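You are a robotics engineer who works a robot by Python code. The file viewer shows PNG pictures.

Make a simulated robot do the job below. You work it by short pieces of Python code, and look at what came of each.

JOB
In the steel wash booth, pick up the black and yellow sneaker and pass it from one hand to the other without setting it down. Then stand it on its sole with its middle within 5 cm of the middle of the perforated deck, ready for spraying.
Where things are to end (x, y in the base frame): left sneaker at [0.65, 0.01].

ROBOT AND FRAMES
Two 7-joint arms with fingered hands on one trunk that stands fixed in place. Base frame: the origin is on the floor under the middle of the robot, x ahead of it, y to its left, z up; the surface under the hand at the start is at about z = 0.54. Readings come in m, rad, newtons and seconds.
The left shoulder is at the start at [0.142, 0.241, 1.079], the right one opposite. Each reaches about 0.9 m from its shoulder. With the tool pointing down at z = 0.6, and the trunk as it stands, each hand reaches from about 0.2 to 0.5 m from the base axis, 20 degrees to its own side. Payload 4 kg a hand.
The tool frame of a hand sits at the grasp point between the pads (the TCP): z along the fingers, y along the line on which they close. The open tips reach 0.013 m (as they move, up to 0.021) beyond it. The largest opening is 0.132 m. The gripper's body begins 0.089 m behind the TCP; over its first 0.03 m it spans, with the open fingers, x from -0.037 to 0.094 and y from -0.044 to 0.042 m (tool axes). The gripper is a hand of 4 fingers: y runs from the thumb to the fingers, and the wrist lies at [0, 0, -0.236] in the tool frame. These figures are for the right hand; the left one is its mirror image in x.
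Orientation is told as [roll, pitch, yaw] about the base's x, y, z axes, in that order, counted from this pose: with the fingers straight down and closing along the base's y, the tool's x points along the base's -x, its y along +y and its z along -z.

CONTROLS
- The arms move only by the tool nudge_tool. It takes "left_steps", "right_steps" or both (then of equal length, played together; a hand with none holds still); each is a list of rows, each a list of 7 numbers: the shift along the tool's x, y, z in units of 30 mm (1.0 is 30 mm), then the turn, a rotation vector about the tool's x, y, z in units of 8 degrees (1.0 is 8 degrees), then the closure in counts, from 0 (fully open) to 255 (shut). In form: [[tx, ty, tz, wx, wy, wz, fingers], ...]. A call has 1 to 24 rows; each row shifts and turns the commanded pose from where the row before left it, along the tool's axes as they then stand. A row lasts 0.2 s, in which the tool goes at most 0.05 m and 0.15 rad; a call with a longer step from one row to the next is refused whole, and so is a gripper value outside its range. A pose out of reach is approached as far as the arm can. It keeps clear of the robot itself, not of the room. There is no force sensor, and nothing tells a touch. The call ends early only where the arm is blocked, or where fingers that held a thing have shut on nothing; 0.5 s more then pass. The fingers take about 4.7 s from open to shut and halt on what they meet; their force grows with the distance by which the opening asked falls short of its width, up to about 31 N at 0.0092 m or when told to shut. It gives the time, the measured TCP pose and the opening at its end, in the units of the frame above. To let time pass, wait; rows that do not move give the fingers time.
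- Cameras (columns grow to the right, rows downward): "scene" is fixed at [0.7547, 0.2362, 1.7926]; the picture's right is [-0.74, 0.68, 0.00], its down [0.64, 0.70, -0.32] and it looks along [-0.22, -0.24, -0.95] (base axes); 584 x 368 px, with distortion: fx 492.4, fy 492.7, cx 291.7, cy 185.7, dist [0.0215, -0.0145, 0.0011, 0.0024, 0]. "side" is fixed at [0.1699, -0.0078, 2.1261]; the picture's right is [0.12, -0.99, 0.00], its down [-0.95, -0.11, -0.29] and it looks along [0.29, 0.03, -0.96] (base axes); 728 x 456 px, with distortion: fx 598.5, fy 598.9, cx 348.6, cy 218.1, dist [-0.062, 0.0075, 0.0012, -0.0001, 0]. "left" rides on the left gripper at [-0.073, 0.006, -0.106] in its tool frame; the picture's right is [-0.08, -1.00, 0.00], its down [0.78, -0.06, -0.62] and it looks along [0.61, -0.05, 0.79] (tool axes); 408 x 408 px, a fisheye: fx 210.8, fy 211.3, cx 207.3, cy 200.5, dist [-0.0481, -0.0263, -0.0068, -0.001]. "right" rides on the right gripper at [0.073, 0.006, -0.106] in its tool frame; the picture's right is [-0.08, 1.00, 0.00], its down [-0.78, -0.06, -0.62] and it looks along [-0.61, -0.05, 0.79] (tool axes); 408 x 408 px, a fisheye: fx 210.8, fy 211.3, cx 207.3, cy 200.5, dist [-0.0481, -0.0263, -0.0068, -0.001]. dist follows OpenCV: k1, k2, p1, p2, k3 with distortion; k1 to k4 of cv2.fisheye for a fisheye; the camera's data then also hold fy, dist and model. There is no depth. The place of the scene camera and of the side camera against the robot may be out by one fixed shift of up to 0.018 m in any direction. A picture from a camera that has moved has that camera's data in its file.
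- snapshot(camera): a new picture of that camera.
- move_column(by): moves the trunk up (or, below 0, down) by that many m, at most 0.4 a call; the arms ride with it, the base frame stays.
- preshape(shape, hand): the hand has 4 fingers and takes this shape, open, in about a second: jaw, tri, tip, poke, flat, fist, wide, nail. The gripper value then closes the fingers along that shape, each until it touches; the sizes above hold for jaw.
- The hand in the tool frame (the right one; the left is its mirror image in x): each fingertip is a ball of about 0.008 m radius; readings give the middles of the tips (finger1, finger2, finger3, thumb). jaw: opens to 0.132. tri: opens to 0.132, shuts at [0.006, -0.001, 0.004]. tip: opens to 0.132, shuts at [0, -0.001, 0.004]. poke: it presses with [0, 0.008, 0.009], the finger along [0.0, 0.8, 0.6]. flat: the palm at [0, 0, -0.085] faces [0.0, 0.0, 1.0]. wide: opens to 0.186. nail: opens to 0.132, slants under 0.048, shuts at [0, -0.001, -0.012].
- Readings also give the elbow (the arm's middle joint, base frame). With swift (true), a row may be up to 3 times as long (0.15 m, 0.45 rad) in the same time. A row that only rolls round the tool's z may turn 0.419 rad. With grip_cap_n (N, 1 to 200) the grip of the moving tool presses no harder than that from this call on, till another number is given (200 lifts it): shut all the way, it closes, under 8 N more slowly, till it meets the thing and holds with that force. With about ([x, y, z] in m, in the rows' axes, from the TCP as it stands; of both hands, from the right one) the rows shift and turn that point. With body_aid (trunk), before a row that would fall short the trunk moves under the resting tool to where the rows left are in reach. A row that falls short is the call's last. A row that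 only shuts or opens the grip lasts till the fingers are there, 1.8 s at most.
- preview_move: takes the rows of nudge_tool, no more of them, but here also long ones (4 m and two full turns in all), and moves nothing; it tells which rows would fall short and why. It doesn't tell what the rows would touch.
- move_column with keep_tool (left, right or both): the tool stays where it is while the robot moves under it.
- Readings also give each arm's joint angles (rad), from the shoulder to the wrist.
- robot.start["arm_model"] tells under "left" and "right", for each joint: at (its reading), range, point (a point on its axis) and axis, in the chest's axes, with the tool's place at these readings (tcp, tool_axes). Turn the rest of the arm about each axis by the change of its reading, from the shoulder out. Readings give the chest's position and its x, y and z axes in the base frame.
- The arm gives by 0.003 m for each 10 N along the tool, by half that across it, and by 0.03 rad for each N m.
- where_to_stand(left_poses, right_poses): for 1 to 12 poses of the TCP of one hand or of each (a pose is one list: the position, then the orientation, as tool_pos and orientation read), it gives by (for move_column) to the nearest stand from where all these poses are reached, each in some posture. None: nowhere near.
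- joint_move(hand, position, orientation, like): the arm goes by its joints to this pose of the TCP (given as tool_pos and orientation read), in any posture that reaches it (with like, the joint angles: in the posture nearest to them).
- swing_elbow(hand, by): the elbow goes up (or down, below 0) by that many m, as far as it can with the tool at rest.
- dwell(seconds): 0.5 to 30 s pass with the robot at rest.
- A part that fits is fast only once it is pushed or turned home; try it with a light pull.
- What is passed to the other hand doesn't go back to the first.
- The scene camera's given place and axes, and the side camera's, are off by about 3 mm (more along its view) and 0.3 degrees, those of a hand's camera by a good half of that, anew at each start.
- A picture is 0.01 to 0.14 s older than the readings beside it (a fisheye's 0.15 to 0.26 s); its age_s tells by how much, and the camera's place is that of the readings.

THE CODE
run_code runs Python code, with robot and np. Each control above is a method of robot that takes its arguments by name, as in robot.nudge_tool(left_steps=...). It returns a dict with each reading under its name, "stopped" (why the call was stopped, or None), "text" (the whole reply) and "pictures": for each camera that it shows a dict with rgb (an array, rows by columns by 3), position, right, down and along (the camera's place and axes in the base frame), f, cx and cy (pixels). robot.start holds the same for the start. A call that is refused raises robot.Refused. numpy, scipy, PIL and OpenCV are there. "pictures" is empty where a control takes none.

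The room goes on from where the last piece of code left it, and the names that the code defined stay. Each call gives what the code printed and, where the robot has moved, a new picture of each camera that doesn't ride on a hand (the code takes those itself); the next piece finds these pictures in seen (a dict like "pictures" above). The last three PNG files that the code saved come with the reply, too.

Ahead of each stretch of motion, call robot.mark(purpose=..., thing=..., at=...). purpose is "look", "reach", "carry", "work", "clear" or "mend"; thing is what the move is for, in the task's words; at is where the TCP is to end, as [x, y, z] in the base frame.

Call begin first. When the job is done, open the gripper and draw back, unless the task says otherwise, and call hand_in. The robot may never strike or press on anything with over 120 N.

Request:
begin()

```text
The code runs in /workdir/runs/start0.
time: 0.0
left_tool_pos: [0.4108, 0.3367, 1.0609]
left_orientation: [0.001, -0.001, 0.001]
left_width: 0.1318
left_shape: jaw
left_fingertips: [[-0.0234, 0.0737, 0.0052], [0.0001, 0.0738, 0.0053], [0.0232, 0.0744, 0.0049], [0.0003, -0.0758, 0.005]]
left_joint angles: [2.96, 1.278, 1.185, 2.183, 2.157, 1.892, -0.625]
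left_elbow: [0.2207, 0.561, 1.179]
right_tool_pos: [0.6539, -0.0931, 0.9338]
right_orientation: [-0.001, -0.003, 0.001]
right_width: 0.132
right_shape: jaw
right_fingertips: [[0.023, 0.0742, 0.005], [0.0, 0.0741, 0.0048], [-0.0225, 0.0738, 0.0053], [-0.0004, -0.0756, 0.0033]]
right_joint angles: [2.677, 0.108, 0.611, 1.421, -0.576, -1.096, -0.908]
right_elbow: [0.4128, -0.2611, 1.2926]
trunk travel left (down, up): [-0.097, 0.255]
chest position: [0.1229, -0.0003, 1.0854]
chest axes: [[0.9336, -0.0002, -0.3583], [0.0002, 1.0, 0.0], [0.3583, -0.0001, 0.9336]]
at 0 s; pictures: scene, side
```

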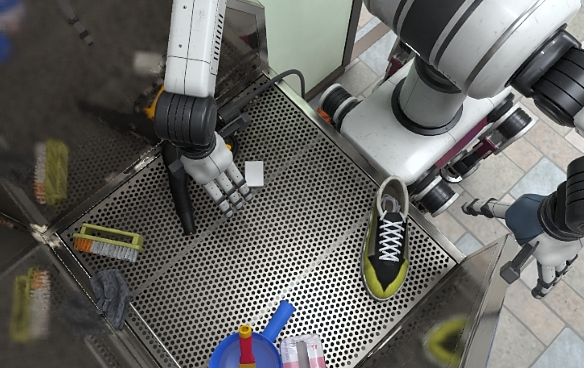

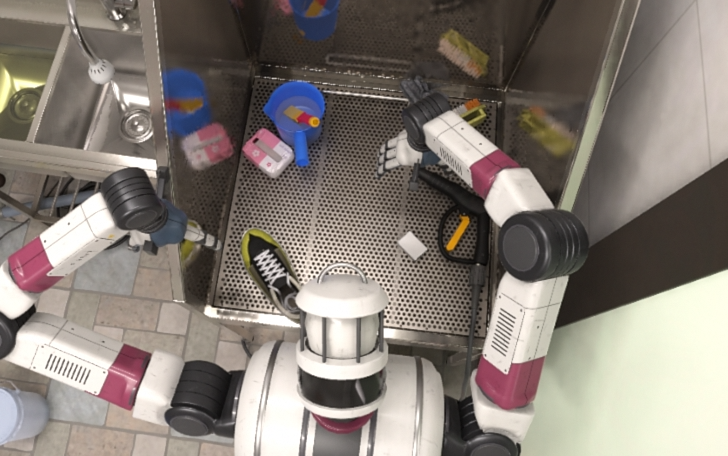

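```python
import json, cv2
from PIL import Image
s=robot.start
for k,v in s.items():
    if k not in('pictures','text'): print(k, v)
for k,p in s['pictures'].items():
    print(k,{a:(b if a!='rgb' else b.shape) for a,b in p.items()})
def up(rgb,name,box=None,f=3):
    im=Image.fromarray(rgb)
    if box: im=im.crop(box)
    im=im.resize((im.width*f,im.height*f),Image.LANCZOS); im.save(name)
up(s['pictures']['scene']['rgb'],'a.png',f=3)
up(s['pictures']['side']['rgb'],'b.png',f=2)
L=robot.snapshot(camera='left'); R=robot.snapshot(camera='right')
print(L.keys())
up(np.hstack([L['pictures']['left']['rgb'],R['pictures']['right']['rgb']]),'c.png',f=2)
```

```text
stopped None
time 0.0
left_tool_pos [0.4108, 0.3367, 1.0609]
left_orientation [0.001, -0.001, 0.001]
left_width 0.1318
left_shape jaw
left_fingertips [[-0.0234, 0.0737, 0.0052], [0.0001, 0.0738, 0.0053], [0.0232, 0.0744, 0.0049], [0.0003, -0.0758, 0.005]]
left_joint angles [2.96, 1.278, 1.185, 2.183, 2.157, 1.892, -0.625]
left_elbow [0.2207, 0.561, 1.179]
right_tool_pos [0.6539, -0.0931, 0.9338]
right_orientation [-0.001, -0.003, 0.001]
right_width 0.132
right_shape jaw
right_fingertips [[0.023, 0.0742, 0.005], [0.0, 0.0741, 0.0048], [-0.0225, 0.0738, 0.0053], [-0.0004, -0.0756, 0.0033]]
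right_joint angles [2.677, 0.108, 0.611, 1.421, -0.576, -1.096, -0.908]
right_elbow [0.4128, -0.2611, 1.2926]
trunk travel left (down, up) [-0.097, 0.255]
chest position [0.1229, -0.0003, 1.0854]
chest axes [[0.9336, -0.0002, -0.3583], [0.0002, 1.0, 0.0], [0.3583, -0.0001, 0.9336]]
arm_model {'left': {'at': [2.96008, 1.27688, 1.18438, 2.18341, 2.15653, 1.89264, -0.62413], 'range': [[-1.15192, 2.96706], [-0.40143, 2.56563], [-2.56563, 2.56563], [0.03491, 2.51327], [-2.86234, 2.86234], [-2.00713, 2.00713], [-3.00197, 3.00197]], 'point': [[0.02, 0.1702, 0.0], [0.02, 0.2412, 0.0], [0.0254, 0.3397, 0.0293], [0.0541, 0.5615, 0.1222], [0.1057, 0.5026, 0.1935], [0.1928, 0.3368, 0.2999], [0.2125, 0.3368, 0.2485]], 'axis': [[0.0, -1.0, 0.0], [-0.9836, 0.0, 0.1806], [-0.0523, -0.9571, -0.2849], [0.8459, 0.1092, -0.5221], [-0.4042, 0.7698, -0.4939], [0.7576, 0.5844, 0.2908], [-0.3583, 0.0, 0.9336]], 'slides': [False, False, False, False, False, False, False], 'tcp': [0.2774, 0.3368, 0.0792], 'tool_axes': [[-0.9336, 0.0001, -0.3583], [0.0001, 1.0, 0.0], [0.3583, 0.0, -0.9336]]}, 'right': {'at': [2.67734, 0.10838, 0.61087, 1.42017, -0.57526, -1.09607, -0.90705], 'range': [[-1.15192, 2.96706], [-0.40143, 2.56563], [-2.56563, 2.56563], [0.03491, 2.51327], [-2.86234, 2.86234], [-2.00713, 2.00713], [-3.00197, 3.00197]], 'point': [[0.02, -0.1702, 0.0], [0.02, -0.2412, 0.0], [0.0658, -0.2523, 0.0915], [0.1959, -0.261, 0.2956], [0.2888, -0.2113, 0.3061], [0.4651, -0.0934, 0.2685], [0.4849, -0.0934, 0.2172]], 'axis': [[0.0, -1.0, 0.0], [0.8941, 0.0, -0.4478], [0.4452, -0.1082, 0.8889], [-0.4732, 0.8143, 0.3361], [0.8184, 0.5476, -0.1744], [0.5744, -0.788, 0.2215], [0.3598, 0.0, -0.933]], 'slides': [False, False, False, False, False, False, False], 'tcp': [0.5501, -0.0934, 0.048], 'tool_axes':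 [[-0.933, 0.0006, -0.3598], [0.0005, 1.0, 0.0002], [0.3598, 0.0, -0.933]]}}
scene {'position': array([0.7547, 0.2362, 1.7926]), 'right': array([-0.7375,  0.6753,  0.    ]), 'down': array([ 0.6387,  0.6976, -0.3247]), 'along': array([-0.2193, -0.2395, -0.9458]), 'f': 492.4, 'cx': 291.7, 'cy': 185.7, 'fy': 492.7, 'dist': array([ 0.0215, -0.0145,  0.0011,  0.0024,  0.    ]), 'model': 'radial', 'age_s': 0.118, 'rgb': (368, 584, 3)}
right {'position': array([ 0.5811, -0.0871,  1.0402]), 'right': array([ 7.860e-02,  9.969e-01, -8.000e-04]), 'down': array([ 0.7831, -0.0612,  0.6189]), 'along': array([ 0.6169, -0.0493, -0.7855]), 'f': 210.8, 'cx': 207.3, 'cy': 200.5, 'fy': 211.3, 'dist': array([-0.0481, -0.0263, -0.0068, -0.001 ]), 'model': 'fisheye', 'age_s': 0.232, 'rgb': (408, 408, 3)}
left {'position': array([0.4835, 0.3411, 1.1663]), 'right': array([ 7.66e-02, -9.97e-01,  7.00e-04]), 'down': array([-0.7848, -0.0598,  0.6168]), 'along': array([-0.615 , -0.0478, -0.7871]), 'f': 210.8, 'cx': 207.3, 'cy': 200.5, 'fy': 211.3, 'dist': array([-0.0481, -0.0263, -0.0068, -0.001 ]), 'model': 'fisheye', 'age_s': 0.232, 'rgb': (408, 408, 3)}
side {'position': array([ 0.1699, -0.0078,  2.1261]), 'right': array([ 0.1161, -0.9932,  0.    ]), 'down': array([-0.9505, -0.1111, -0.29  ]), 'along': array([ 0.2881,  0.0337, -0.957 ]), 'f': 598.5, 'cx': 348.6, 'cy': 218.1, 'fy': 598.9, 'dist': array([-0.062 ,  0.0075,  0.0012, -0.0001,  0.    ]), 'model': 'radial', 'age_s': 0.114, 'rgb': (456, 728, 3)}
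dict_keys(['stopped', 'text', 'taken', 'pictures'])
at 0 s; pictures: a.png, b.png, c.png
```

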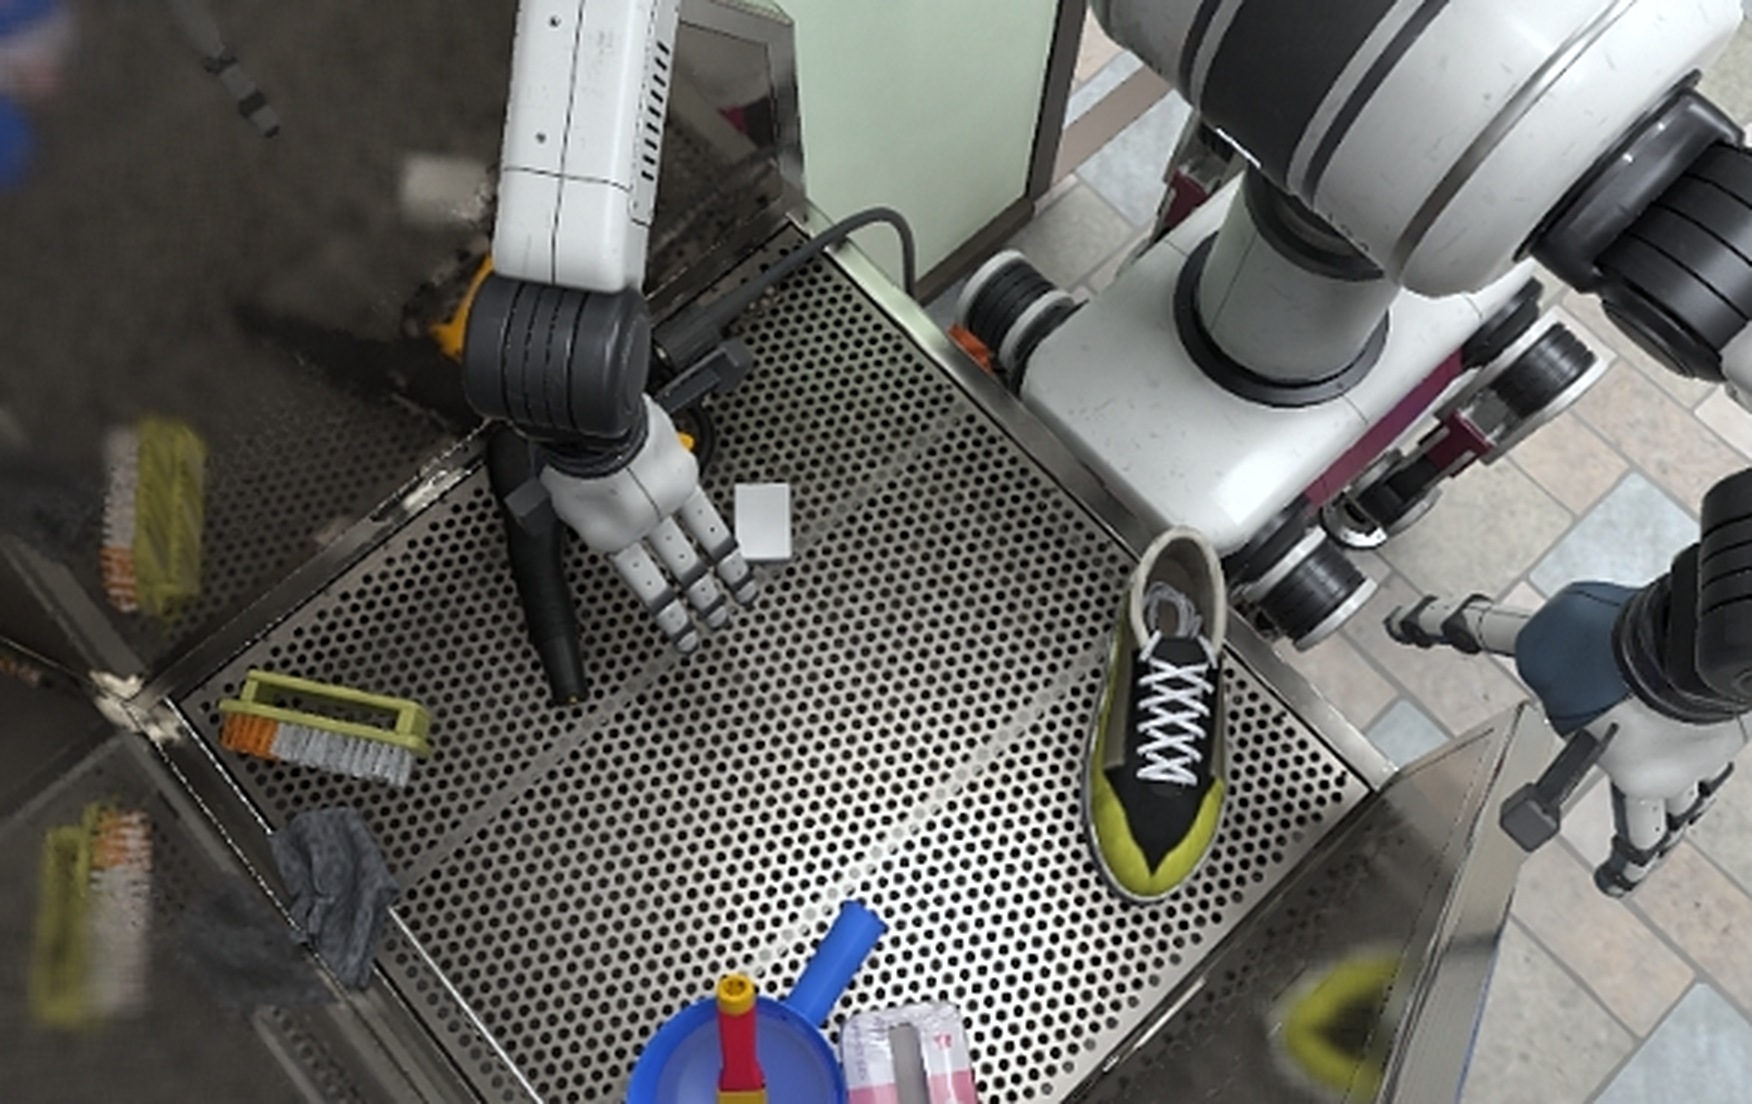

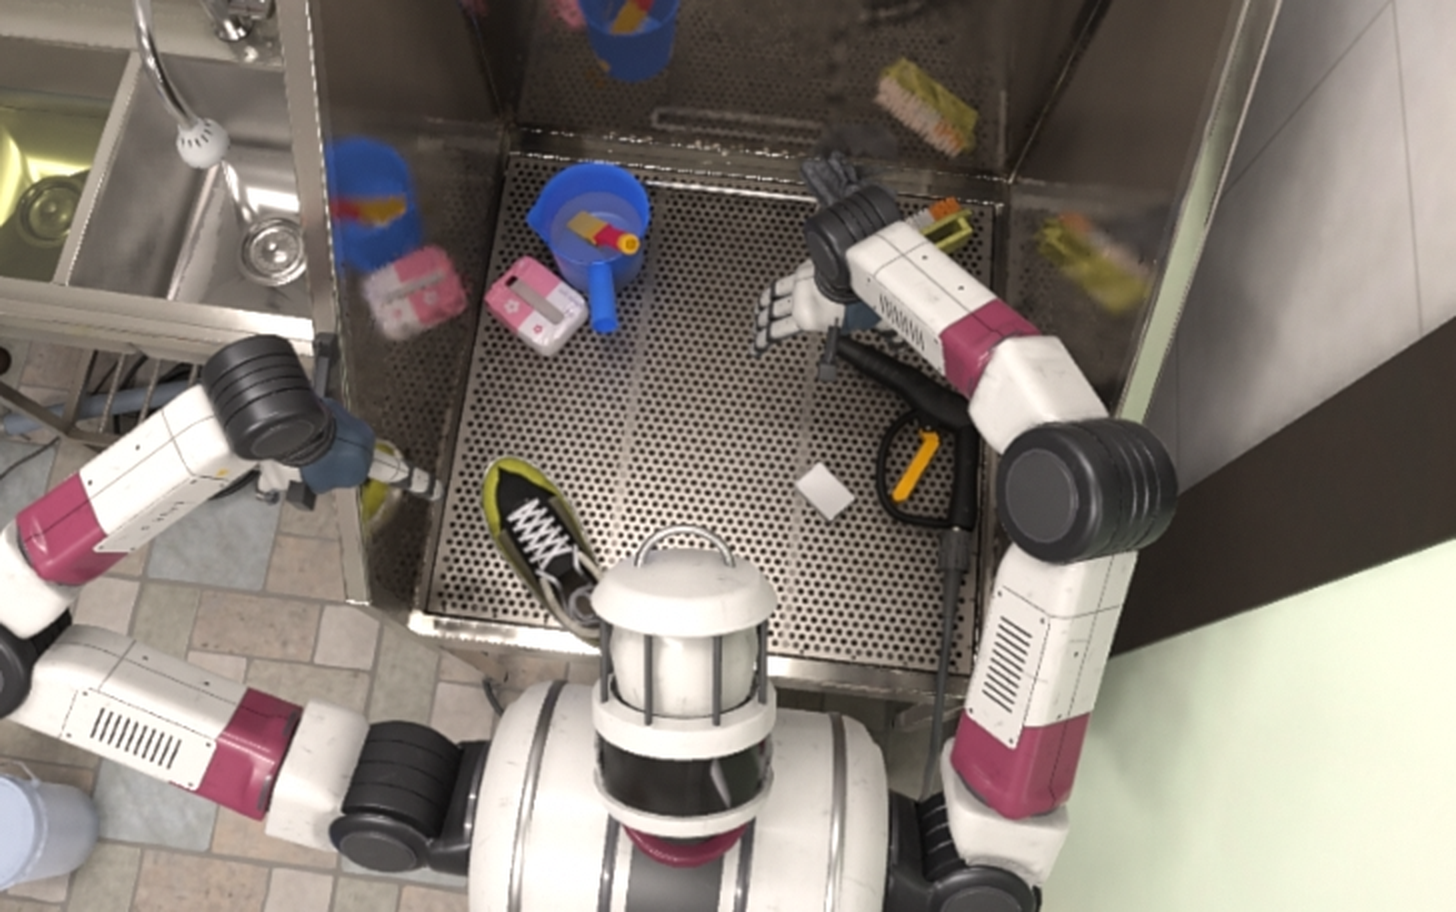

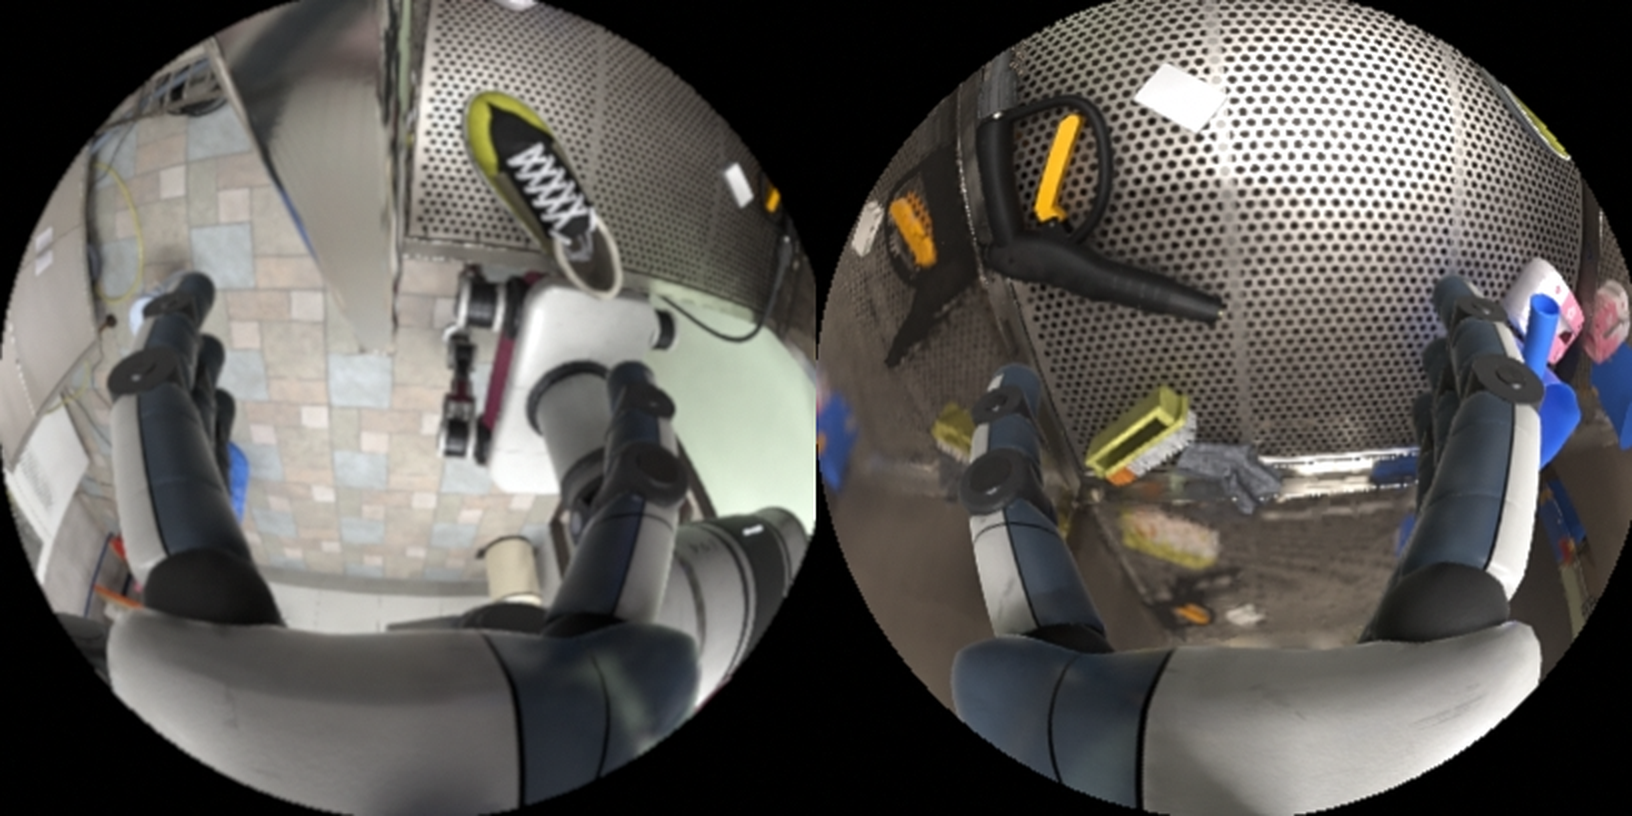

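```python
P0=dict(s['pictures'])
from scipy.spatial.transform import Rotation as Rot
def Kof(p): return np.array([[p['f'],0,p['cx']],[0,p['fy'],p['cy']],[0,0,1.]])
def Rof(p): return np.array([p['right'],p['down'],p['along']]).T
def ray(p,uv):
    pt=np.array(uv,float).reshape(1,1,2)
    if p['model']=='fisheye': n=cv2.fisheye.undistortPoints(pt,Kof(p),np.array(p['dist'],float))
    else: n=cv2.undistortPoints(pt,Kof(p),np.array(p['dist'],float))
    d=Rof(p)@np.array([n[0,0,0],n[0,0,1],1]); return np.array(p['position']),d/np.linalg.norm(d)
def proj(p,X):
    X=np.atleast_2d(np.array(X,float)); c=(X-p['position'])@Rof(p)
    if p['model']=='fisheye':
        r=np.hypot(c[:,0],c[:,1]); th=np.arctan2(r,c[:,2]); k=p['dist']
        td=th*(1+k[0]*th**2+k[1]*th**4+k[2]*th**6+k[3]*th**8)
        return np.c_[p['cx']+p['f']*td*c[:,0]/np.maximum(r,1e-9),p['cy']+p['fy']*td*c[:,1]/np.maximum(r,1e-9)]
    u,_=cv2.projectPoints(c,np.zeros(3),np.zeros(3),Kof(p),np.array(p['dist'],float)); return u[:,0]
def onz(p,uv,z):
    o,d=ray(p,uv); return o+d*(z-o[2])/d[2]
def tri(*obs):
    A=np.zeros((3,3));b=np.zeros(3);rs=[ray(p,uv) for p,uv in obs]
    for o,d in rs: M=np.eye(3)-np.outer(d,d);A+=M;b+=M@o
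    X=np.linalg.solve(A,b); return X.round(4),[round(float(np.linalg.norm(np.cross(X-o,d))),4) for o,d in rs]
from PIL import ImageDraw
def crop(p,box,f,name=None,step=10,pts=None,gam=1.0):
    a=p['rgb']
    if gam!=1: a=(255*(a/255.)**gam).astype(np.uint8)
    im=Image.fromarray(a).crop(box); im=im.resize((im.width*f,im.height*f),Image.BICUBIC)
    d=ImageDraw.Draw(im)
    for x in range((box[0]//step+1)*step,box[2],step):
        X=(x-box[0]+.5)*f; d.line([X,0,X,8],fill=(255,0,0)); d.text((X-8,9),str(x),fill=(255,0,0))
        for y in range((box[1]//step+1)*step,box[3],step):
            Y=(y-box[1]+.5)*f; d.ellipse([X-1,Y-1,X+1,Y+1],fill=(255,0,0))
    for y in range((box[1]//step+1)*step,box[3],step):
        Y=(y-box[1]+.5)*f; d.line([0,Y,8,Y],fill=(255,0,0)); d.text((10,Y-5),str(y),fill=(255,0,0))
    if pts is not None:
        for u,v in proj(p,pts):
            X=(u-box[0]+.5)*f;Y=(v-box[1]+.5)*f; d.ellipse([X-2,Y-2,X+2,Y+2],fill=(0,255,255))
    if name: im.save(name)
    return im
crop(P0['scene'],(340,165,440,310),8,'a.png',gam=.8)
crop(P0['side'],(225,215,325,330),9,'b.png',gam=.8)
crop(P0['left'],(215,30,330,160),8,'c.png',gam=.8)
```

```text
at 0 s; pictures: a.png, b.png, c.png
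```

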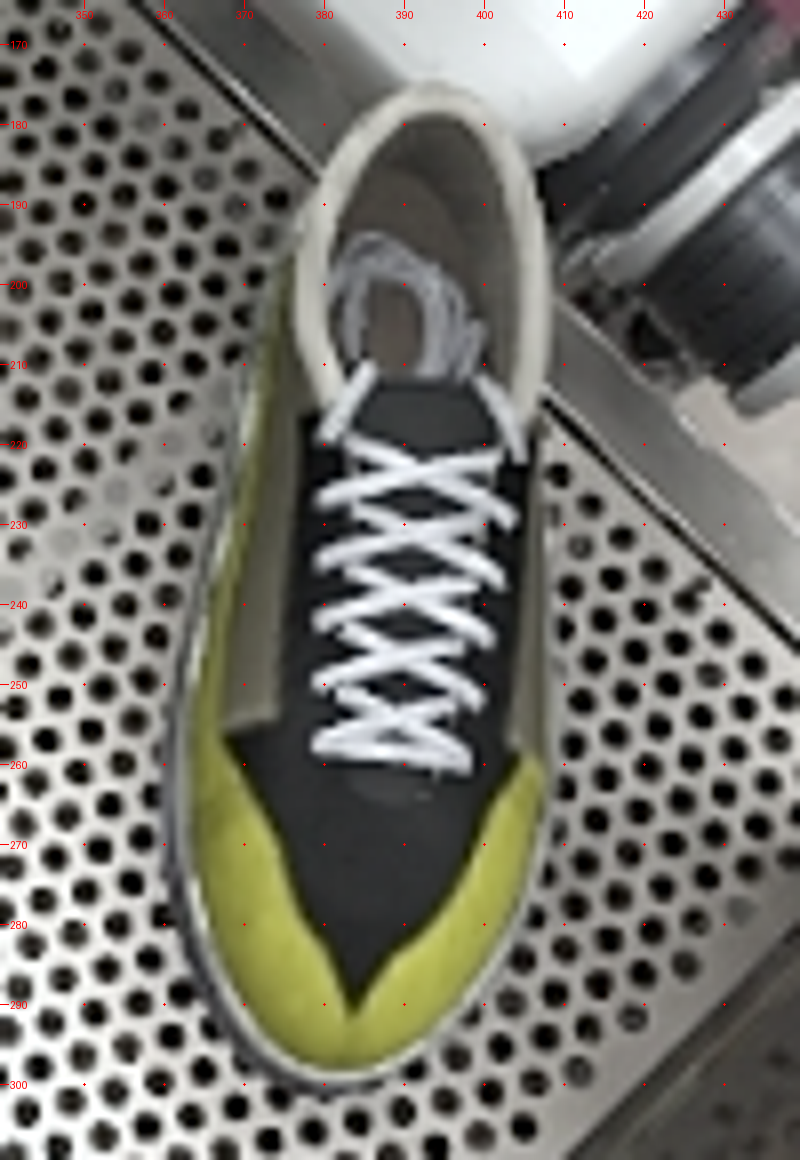

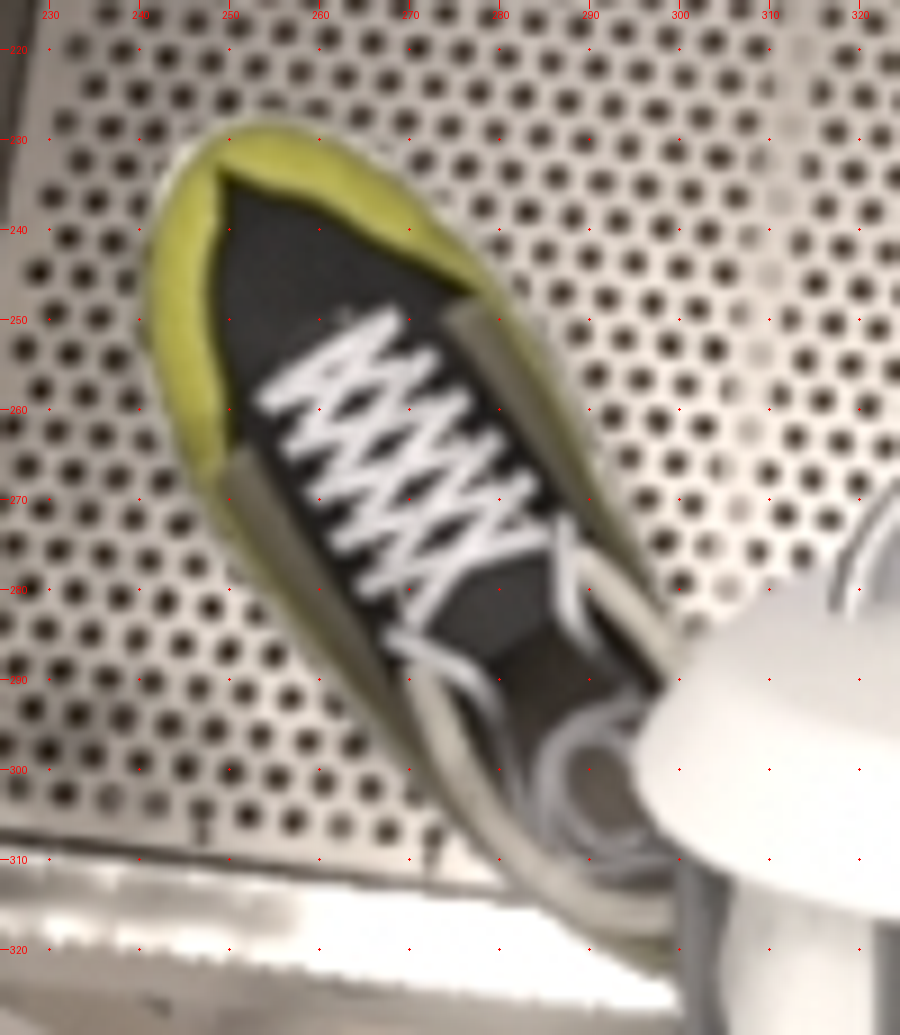

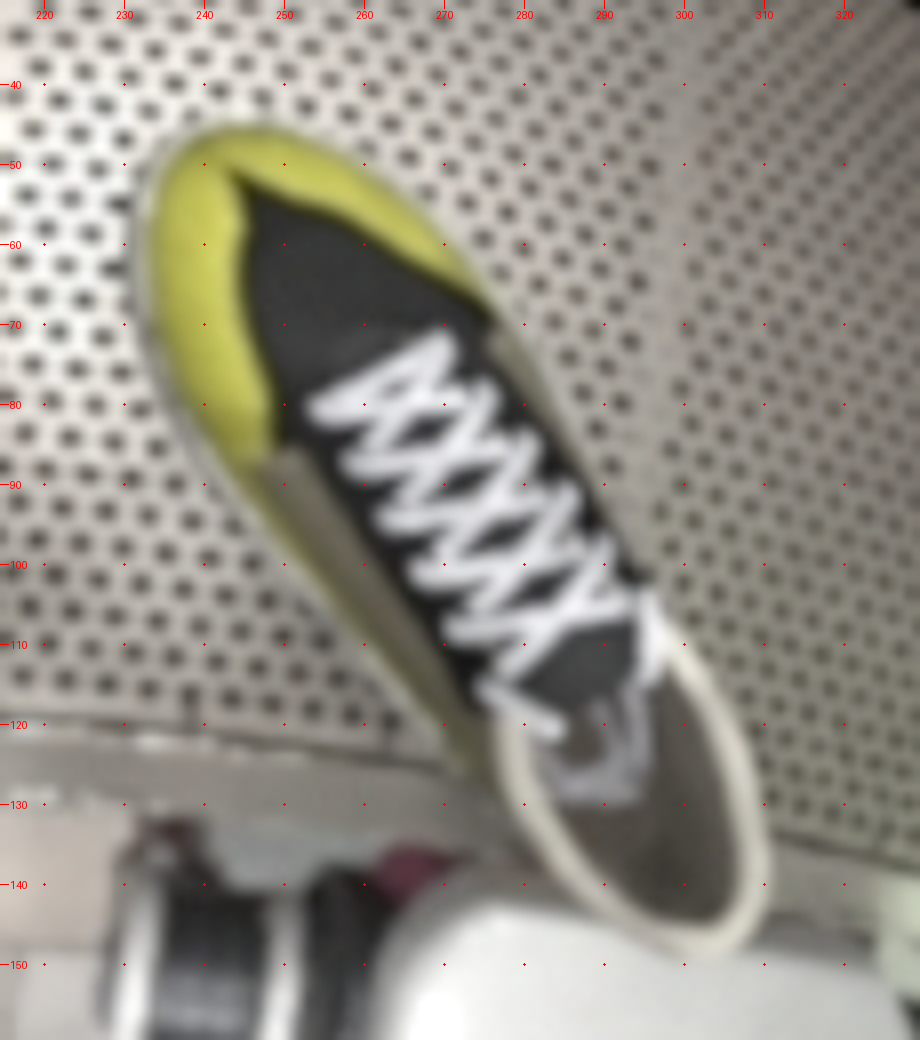

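```python
sc,sd,lc,rc=P0['scene'],P0['side'],P0['left'],P0['right']
F={'vtip':((383.5,291.5),(249,233),(243,50.5)),
'lace0_L':((398,260),(253.5,259),(253.5,80.5)),
'lace0_R':((379,257.5),(268.5,249.5),(270.5,72)),
'lace5_L':((404.5,221.5),(268,285),(274.5,115)),
'lace5_R':((380,218.5),(287.5,272),(295.5,103.5)),
'panel_L':((402.5,256.5),(252,264),(251.5,85)),
'panel_R':((374,254.5),(274,250),(275.5,72)),
'cross4':((392,223.2),(275,277.5),(284,107)),
'tongue':((392.5,212),(283,286.5),(289,117.5)),
}
for k,(a,b,c) in F.items():
    print(k,tri((sc,a),(sd,b),(lc,c)),tri((sc,a),(sd,b)),tri((sd,b),(lc,c))[0],tri((sc,a),(lc,c))[0])
print('heel top',tri((sc,(394,176.5)),(lc,(305.5,147))))
# deck corners
print('deck near-left',tri((sc,(1375/3,793/3)),(sd,(426/2,613/2)),(lc,(407/2,237/2))))
print('deck far-right',tri((sc,(172/3,700/3)),(sd,(995/2,205/2))))
print('deck near-right',tri((sc,(789/3,217/3)),(sd,(972/2,676/2))))
print('sponge',tri((sc,(762/3,521/3)),(sd,(825/2,490/2)),(rc,((1181-816)/2,97/2))))
print('nozzle',tri((sc,(572/3,700/3)),(rc,((1222-816)/2,311/2))))
print('wall top near',tri((sc,(1526/3,705/3)),(sd,(368/2,603/2)),(lc,(392/2,352/2))))
crop(sd,(120,0,300,340),4,'a.png',step=20,gam=.7)
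crop(sc,(380,180,584,368),6,'b.png',step=20,gam=.7)
crop(lc,(80,0,260,200),6,'c.png',step=20,gam=.9)
```

```text
vtip (array([0.5243, 0.2741, 0.7332]), [0.0017, 0.0019, 0.0011]) (array([0.5248, 0.2746, 0.7322]), [0.0017, 0.0017]) [0.5226 0.2746 0.7398] [0.5242 0.2728 0.7276]
lace0_L (array([0.459 , 0.2493, 0.7512]), [0.0021, 0.0024, 0.0006]) (array([0.4586, 0.2494, 0.7511]), [0.0022, 0.0022]) [0.4586 0.2504 0.7531] [0.4589 0.2478 0.7472]
lace0_R (array([0.4852, 0.218 , 0.753 ]), [0.0015, 0.0017, 0.0003]) (array([0.4851, 0.2181, 0.7524]), [0.0016, 0.0016]) [0.4847 0.2188 0.7551] [0.4852 0.2167 0.75  ]
lace5_L (array([0.3972, 0.2023, 0.7756]), [0.0026, 0.0019, 0.0015]) (array([0.3968, 0.2017, 0.7788]), [0.002, 0.002]) [0.3975 0.2036 0.7751] [0.3956 0.2001 0.769 ]
lace5_R (array([0.4314, 0.1626, 0.7772]), [0.0025, 0.0013, 0.0014]) (array([0.4312, 0.162 , 0.7812]), [0.0015, 0.0015]) [0.4319 0.1639 0.7766] [0.4301 0.1605 0.7715]
panel_L (array([0.4472, 0.2512, 0.7498]), [0.0026, 0.0025, 0.002]) (array([0.4463, 0.2507, 0.7516]), [0.0023, 0.0023]) [0.4476 0.2525 0.7486] [0.4476 0.25   0.748 ]
panel_R (array([0.4872, 0.2059, 0.7472]), [0.0012, 0.0018, 0.0009]) (array([0.4868, 0.2061, 0.7462]), [0.0014, 0.0014]) [0.4869 0.2066 0.7485] [0.4877 0.2051 0.7465]
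cross4 (array([0.4178, 0.1873, 0.7759]), [0.0029, 0.0041, 0.0014]) (array([0.4171, 0.1876, 0.7748]), [0.0035, 0.0035]) [0.4174 0.189  0.7784] [0.4178 0.1845 0.7714]
tongue (array([0.3982, 0.1691, 0.771 ]), [0.0013, 0.001, 0.0003]) (array([0.3983, 0.1689, 0.7719]), [0.0011, 0.0011]) [0.3982 0.1699 0.7717] [0.3972 0.1676 0.7671]
heel top (array([0.3391, 0.1142, 0.773 ]), [0.0011, 0.0011])
deck near-left (array([0.3459, 0.343 , 0.6799]), [0.003, 0.0015, 0.0039])
deck far-right (array([ 0.9704, -0.3173,  0.693 ]), [0.0021, 0.0021])
deck near-right (array([ 0.3456, -0.3172,  0.6919]), [0.0019, 0.0019])
sponge (array([ 0.5485, -0.1221,  0.7027]), [0.0011, 0.0007, 0.0016])
nozzle (array([ 0.747 , -0.1096,  0.6999]), [0.0017, 0.0017])
wall top near (array([0.3213, 0.3484, 0.9053]), [0.0015, 0.0022, 0.0037])
at 0 s; pictures: a.png, b.png, c.png
```

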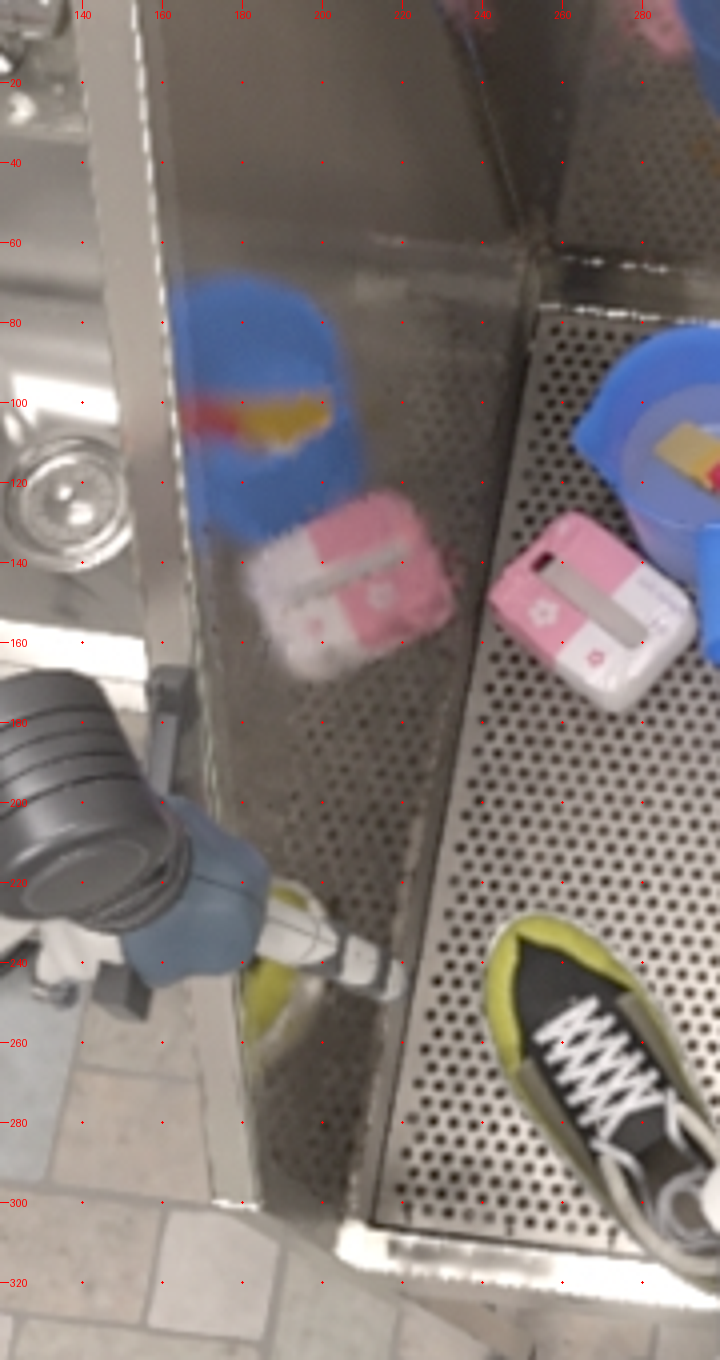

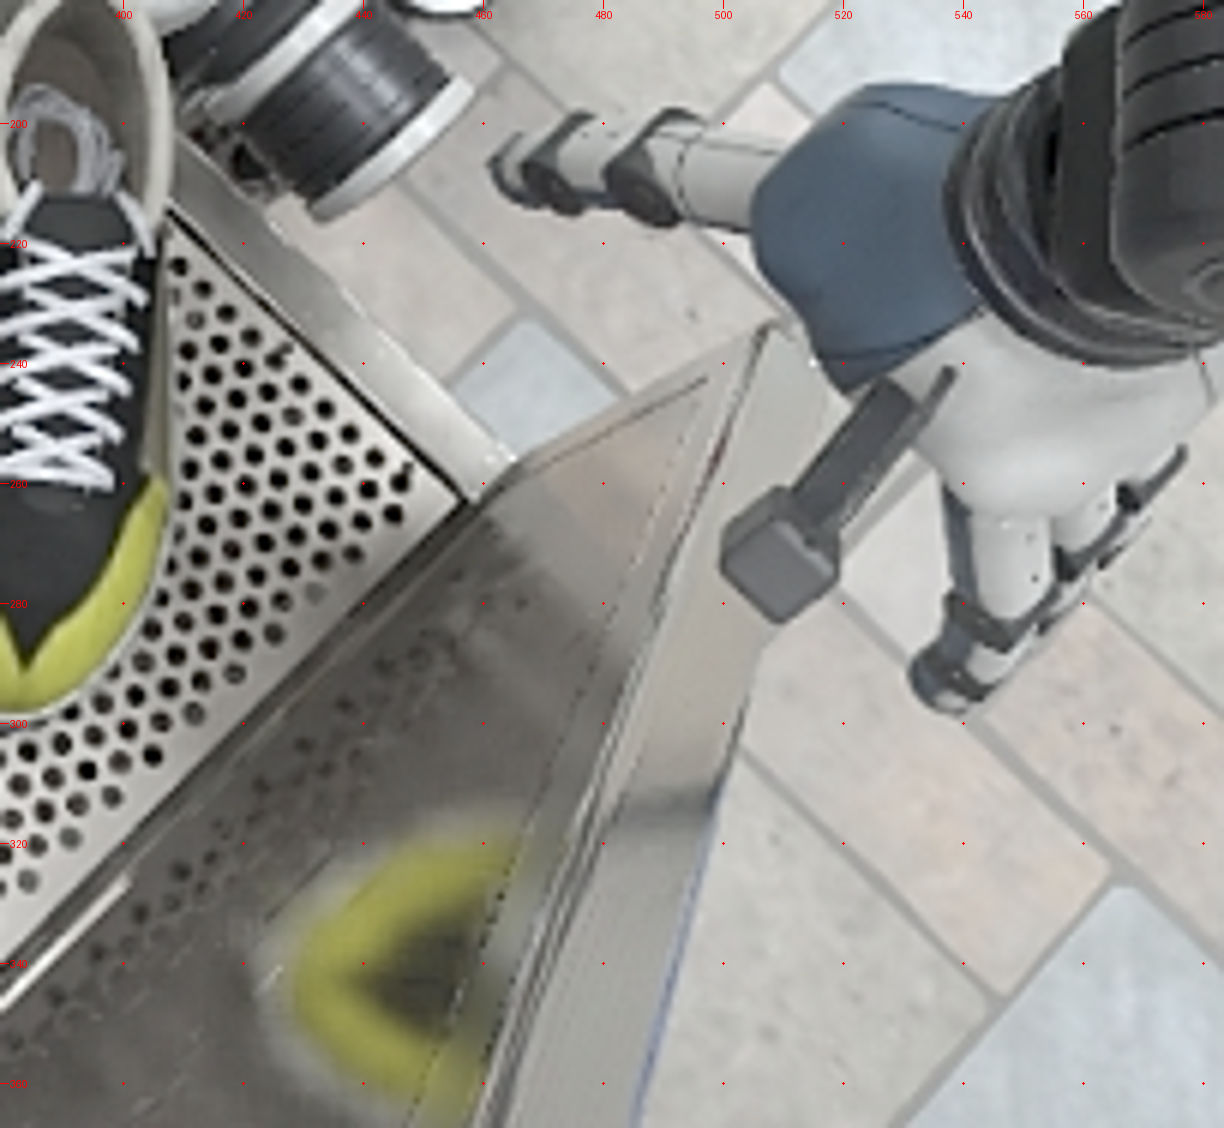

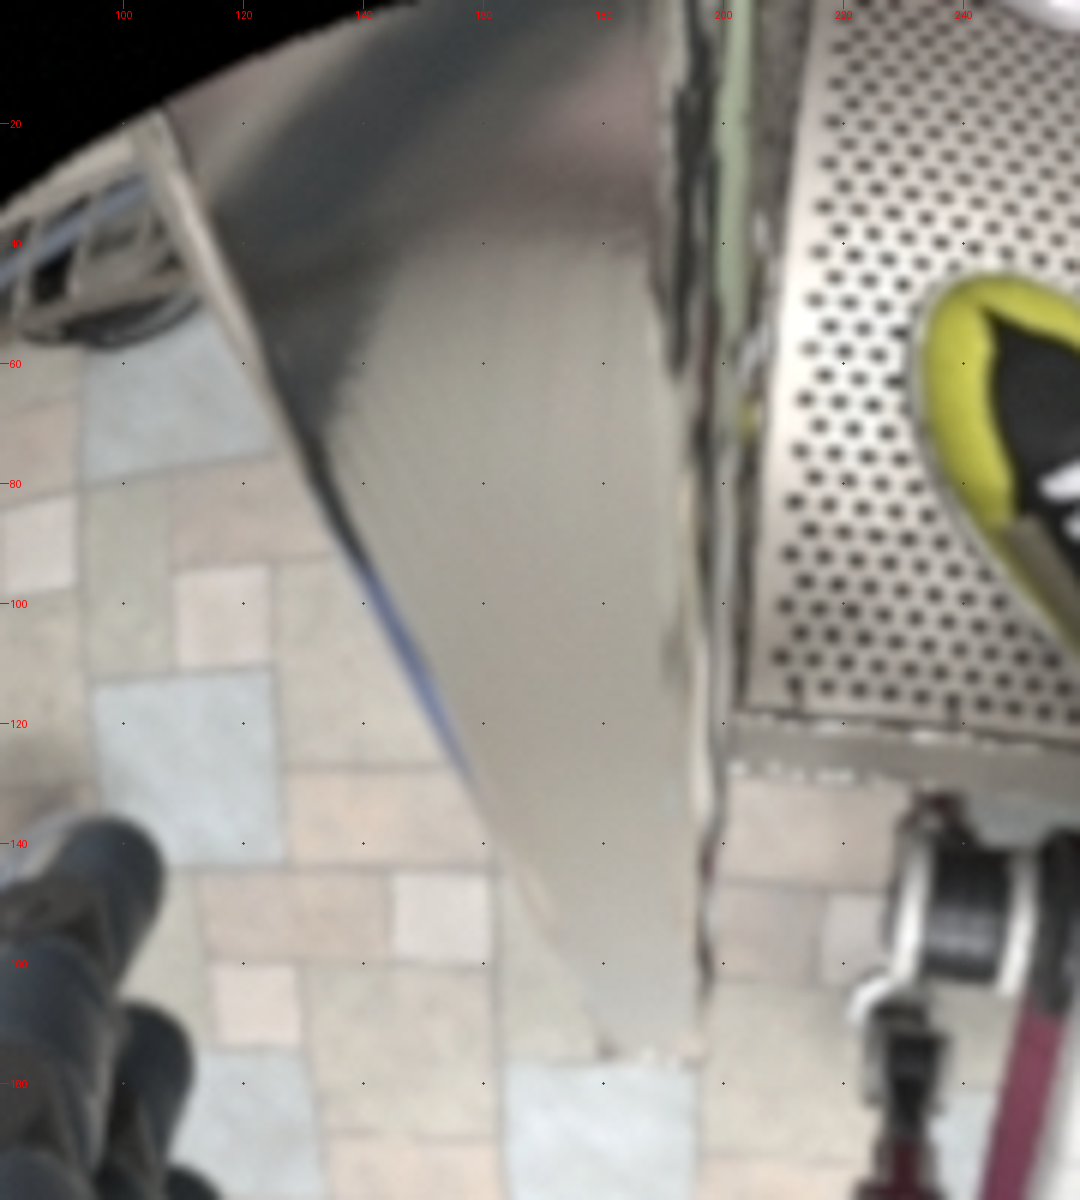

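```python
def ony(p,uv,y):
    o,d=ray(p,uv); return (o+d*(y-o[1])/d[1]).round(3)
for uv in [(184,300),(180,250),(173,195),(165,130),(160,80),(153,5)]: print('sd',uv,ony(sd,uv,0.348))
for uv in [(508,234),(492,275),(478,315),(460,365)]: print('sc',uv,ony(sc,uv,0.348))
for uv in [(173,300),(168,250),(157,160),(146,70)]: print('sd outer',uv,ony(sd,uv,0.37))
for uv in [(180,175),(160,133),(140,93),(120,55),(105,20)]: print('lc outer',uv,ony(lc,uv,0.37))
# right wall
for uv in [(1118/2,415/2),(1165/2,270/2),(1250/2,10/2)]: print('sd right wall',uv,ony(sd,uv,-0.325))
print('dipper handle end',tri((sc,(864/3,912/3)),(sd,(604/2,326/2)),(rc,((1544-816)/2,303/2))))
print('brush top',tri((sc,(737/3,988/3)),(sd,(629/2,243/2))))
for k,uv in {'far-left':(511/2,157/2),'near-left':(213,306),'near-right':(486,338),'far-right':(497.5,102.5)}.items(): print(k,onz(sd,uv,.688))
print('pink',onz(sd,(274,177),.72),onz(sd,(242,150),.72))
print('thumb tip L',proj(sc,[0.4108,0.3367-0.0758,1.0559]),proj(sd,[0.4108,0.3367-0.0758,1.0559]))
print('finger tip L',proj(sc,[0.4108+.023,0.3367+0.074,1.0559]))
print('finger tips R',proj(sc,[[0.6539+d,-0.0931+.074,.9288] for d in(-.023,0,.023)])*3,proj(sd,[[0.6539+d,-0.0931+.074,.9288] for d in(-.023,0,.023)])*2)
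# shoe frame
heel=np.array([0.3391,0.1142]);toe=np.array([0.5243,0.2741]);u=(toe-heel)/np.linalg.norm(toe-heel);v=np.array([-u[1],u[0]])
print(np.degrees(np.arctan2(u[1],u[0])))
def sf(X): return np.round([(X[:2]-heel)@u,(X[:2]-heel)@v,X[2]-.688],4)
for k,(a,b,c) in F.items(): print(k,sf(tri((sc,a),(sd,b),(lc,c))[0]))
for uv in [(383,299.5),(374,297),(367,288),(362.5,273),(362,260),(364,245),(367.5,230),(371,212),(375,195),(392,296),(400,287),(406,274),(408,262)]: print('sc sole',sf(onz(sc,uv,.712)))
for uv in [(238,47),(232,58),(233,72),(238,85),(248,98),(258,111),(270,125),(260,48),(270,57),(277,69)]: print('lc sole',sf(onz(lc,uv,.712)))
for uv in [(246,230),(240,242),(241,255),(246,268),(255,282),(266,295),(280,313),(290,320),(299,323),(268,232),(278,243),(287,257),(297,280)]: print('sd sole',sf(onz(sd,uv,.712)))
```

```text
sd (184, 300) [0.322 0.348 0.916]
sd (180, 250) [0.405 0.348 1.006]
sd (173, 195) [0.482 0.348 1.11 ]
sd (165, 130) [0.562 0.348 1.216]
sd (160, 80) [0.618 0.348 1.284]
sd (153, 5) [0.693 0.348 1.375]
sc (508, 234) [0.319 0.348 0.903]
sc (492, 275) [0.471 0.348 1.086]
sc (478, 315) [0.566 0.348 1.204]
sc (460, 365) [0.644 0.348 1.3  ]
sd outer (173, 300) [0.319 0.37  0.917]
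sd outer (168, 250) [0.402 0.37  1.01 ]
sd outer (157, 160) [0.526 0.37  1.164]
sd outer (146, 70) [0.627 0.37  1.294]
lc outer (180, 175) [0.314 0.37  0.89 ]
lc outer (160, 133) [0.433 0.37  1.029]
lc outer (140, 93) [0.47  0.37  1.074]
lc outer (120, 55) [0.488 0.37  1.099]
lc outer (105, 20) [0.502 0.37  1.115]
sd right wall (559.0, 207.5) [ 0.517 -0.325  1.171]
sd right wall (582.5, 135.0) [ 0.602 -0.325  1.279]
sd right wall (625.0, 5.0) [ 0.723 -0.325  1.442]
dipper handle end (array([0.6954, 0.163 , 0.7913]), [0.0026, 0.0033, 0.001])
brush top (array([0.7869, 0.1451, 0.8363]), [0.0007, 0.0007])
far-left [0.96706752 0.34012066 0.688     ]
near-left [0.3449549  0.34216782 0.688     ]
near-right [ 0.34510368 -0.31641157  0.688     ]
far-right [ 0.97148473 -0.31672542  0.688     ]
pink [0.67851042 0.24024814 0.72      ] [0.74185656 0.33281296 0.72      ]
thumb tip L [[466.29145905 209.52441656]] [[219.29504921 246.04347688]]
finger tip L [[534.55921245 292.6274739 ]]
finger tips R [[742.81665737 595.16262341]
 [714.25638872 619.50218729]
 [685.37103935 644.12288716]] [[757.78999987 352.20268478]
 [759.949841   332.29532347]
 [762.08432691 312.6056391 ]]
40.80702822930893
vtip [0.2447 0.     0.0452]
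lace0_L [0.179  0.0239 0.0632]
lace0_R [ 0.1784 -0.0169  0.065 ]
lace5_L [0.1016 0.0287 0.0876]
lace5_R [ 0.1015 -0.0237  0.0892]
panel_L [0.1714 0.0331 0.0618]
panel_R [ 0.172  -0.0274  0.0592]
cross4 [0.1073 0.0039 0.0879]
tongue [0.0806 0.0029 0.083 ]
sc sole [0.2589 0.0016 0.024 ]
sc sole [ 0.2559 -0.0178  0.024 ]
sc sole [ 0.2387 -0.0339  0.024 ]
sc sole [ 0.2077 -0.0457  0.024 ]
sc sole [ 0.1794 -0.0488  0.024 ]
sc sole [ 0.1454 -0.0467  0.024 ]
sc sole [ 0.1104 -0.0412  0.024 ]
sc sole [ 0.0675 -0.0361  0.024 ]
sc sole [ 0.0258 -0.0296  0.024 ]
sc sole [0.2492 0.0204 0.024 ]
sc sole [0.2281 0.0366 0.024 ]
sc sole [0.1986 0.0483 0.024 ]
sc sole [0.1718 0.0516 0.024 ]
lc sole [2.554e-01 1.000e-04 2.400e-02]
lc sole [0.2399 0.0268 0.024 ]
lc sole [0.2116 0.0445 0.024 ]
lc sole [0.1809 0.053  0.024 ]
lc sole [0.1441 0.0516 0.024 ]
lc sole [0.1063 0.0491 0.024 ]
lc sole [0.0621 0.0425 0.024 ]
lc sole [ 0.2306 -0.0401  0.024 ]
lc sole [ 0.2018 -0.0468  0.024 ]
lc sole [ 0.1699 -0.0443  0.024 ]
sd sole [0.2633 0.0036 0.024 ]
sd sole [0.2455 0.0316 0.024 ]
sd sole [0.2162 0.0465 0.024 ]
sd sole [0.1819 0.0531 0.024 ]
sd sole [0.1406 0.053  0.024 ]
sd sole [0.0992 0.0477 0.024 ]
sd sole [0.0443 0.0429 0.024 ]
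sd sole [0.0172 0.0322 0.024 ]
sd sole [-0.0005  0.0185  0.024 ]
sd sole [ 0.2285 -0.0386  0.024 ]
sd sole [ 0.1912 -0.0441  0.024 ]
sd sole [ 0.1493 -0.0435  0.024 ]
sd sole [ 0.0882 -0.0331  0.024 ]
at 0 s; pictures: none, as the robot has not moved
```

```python
for uv in [(1035/3,212/3),(920/3,303/3),(1075/3,175/3)]: print('floor line',onz(sc,uv,0).round(3))
print('yellow R',sf(tri((sc,(367,256)),(sd,(278,247)),(lc,(275,68)))[0]),'yellow L',sf(tri((sc,(405,259)),(sd,(249,266)),(lc,(248,87)))[0]))
R0=np.diag([-1.,1,-1])
def Rt(o): return Rot.from_euler('xyz',o).as_matrix()@R0
def ori(R): return Rot.from_matrix(R@R0.T).as_euler('xyz')
def Ryt(yaw,tilt=0):  # tilt>0: wrist leans toward +u (toe)
    return Rt([0,np.radians(tilt),np.radians(yaw)])
AM=s['arm_model']
def fk(h,q,st):
    m=AM[h];R=np.eye(3);t=np.zeros(3);pts=[];ax=[]
    for i in range(7):
        p=np.array(m['point'][i]);a=np.array(m['axis'][i]);a/=np.linalg.norm(a)
        pts.append(R@p+t);ax.append(R@a)
        Ri=Rot.from_rotvec(a*(q[i]-m['at'][i])).as_matrix()
        t=t+R@(p-Ri@p);R=R@Ri
    C=np.array(st['chest axes']).T;c=np.array(st['chest position'])
    return C@(R@np.array(m['tcp'])+t)+c, C@R@np.array(m['tool_axes']).T, np.array(pts)@C.T+c, np.array(ax)@C.T
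for h in('left','right'):
    a=fk(h,s[h+'_joint angles'],s);print(h,a[0].round(4),ori(a[1]).round(3));print(a[2].round(3))
def pose(st,h): return np.array(st[h+'_tool_pos']),Rt(st[h+'_orientation'])
def rows_from(p0,R0_,poses,grips):
    out=[];p,R=p0,R0_
    for (p1,R1),g in zip(poses,grips):
        out.append([*map(float,R.T@(p1-p)/.03),*map(float,Rot.from_matrix(R.T@R1).as_rotvec()/np.radians(8)),float(g)]);p,R=p1,R1
    return out
pL,RL=pose(s,'left')
g=np.r_[heel+.155*u+.003*v,.718]
print(g)
r=robot.preview_move(left_steps=rows_from(pL,RL,[(np.array([.39,.23,1.07]),Ryt(10)),(np.r_[g[:2],.88],Ryt(41)),(g,Ryt(41))],[0,0,0]))
print(r)
```

```text
floor line [-0.168 -0.442  0.   ]
floor line [ 0.047 -0.446  0.   ]
floor line [-0.251 -0.447  0.   ]
yellow R [ 0.176  -0.0386  0.0423] yellow L [0.1726 0.0408 0.0552]
left [0.4104 0.3364 1.0601] [-0.002 -0.001 -0.001]
[[0.142 0.17  1.078]
 [0.142 0.241 1.078]
 [0.157 0.339 1.104]
 [0.217 0.561 1.18 ]
 [0.291 0.503 1.228]
 [0.41  0.337 1.296]
 [0.41  0.337 1.241]]
right [ 0.6534 -0.0938  0.9327] [-0.001 -0.001  0.001]
[[ 0.142 -0.171  1.078]
 [ 0.142 -0.242  1.078]
 [ 0.217 -0.253  1.147]
 [ 0.412 -0.261  1.291]
 [ 0.502 -0.211  1.268]
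 [ 0.653 -0.094  1.169]
 [ 0.653 -0.094  1.114]]
[0.45446127 0.21776533 0.718     ]
{'stopped': None, 'text': 'every row is in reach\nleft fingertips at the last pose, as now bent (base frame): [[0.423, 0.288, 0.712], [0.405, 0.273, 0.712], [0.388, 0.258, 0.712], [0.504, 0.16, 0.713]]', 'every row is in reach': '', 'left fingertips at the last pose, as now bent (base frame)': [[0.423, 0.288, 0.712], [0.405, 0.273, 0.712], [0.388, 0.258, 0.712], [0.504, 0.16, 0.713]], 'pictures': {}}
at 0 s; pictures: scene, side
```

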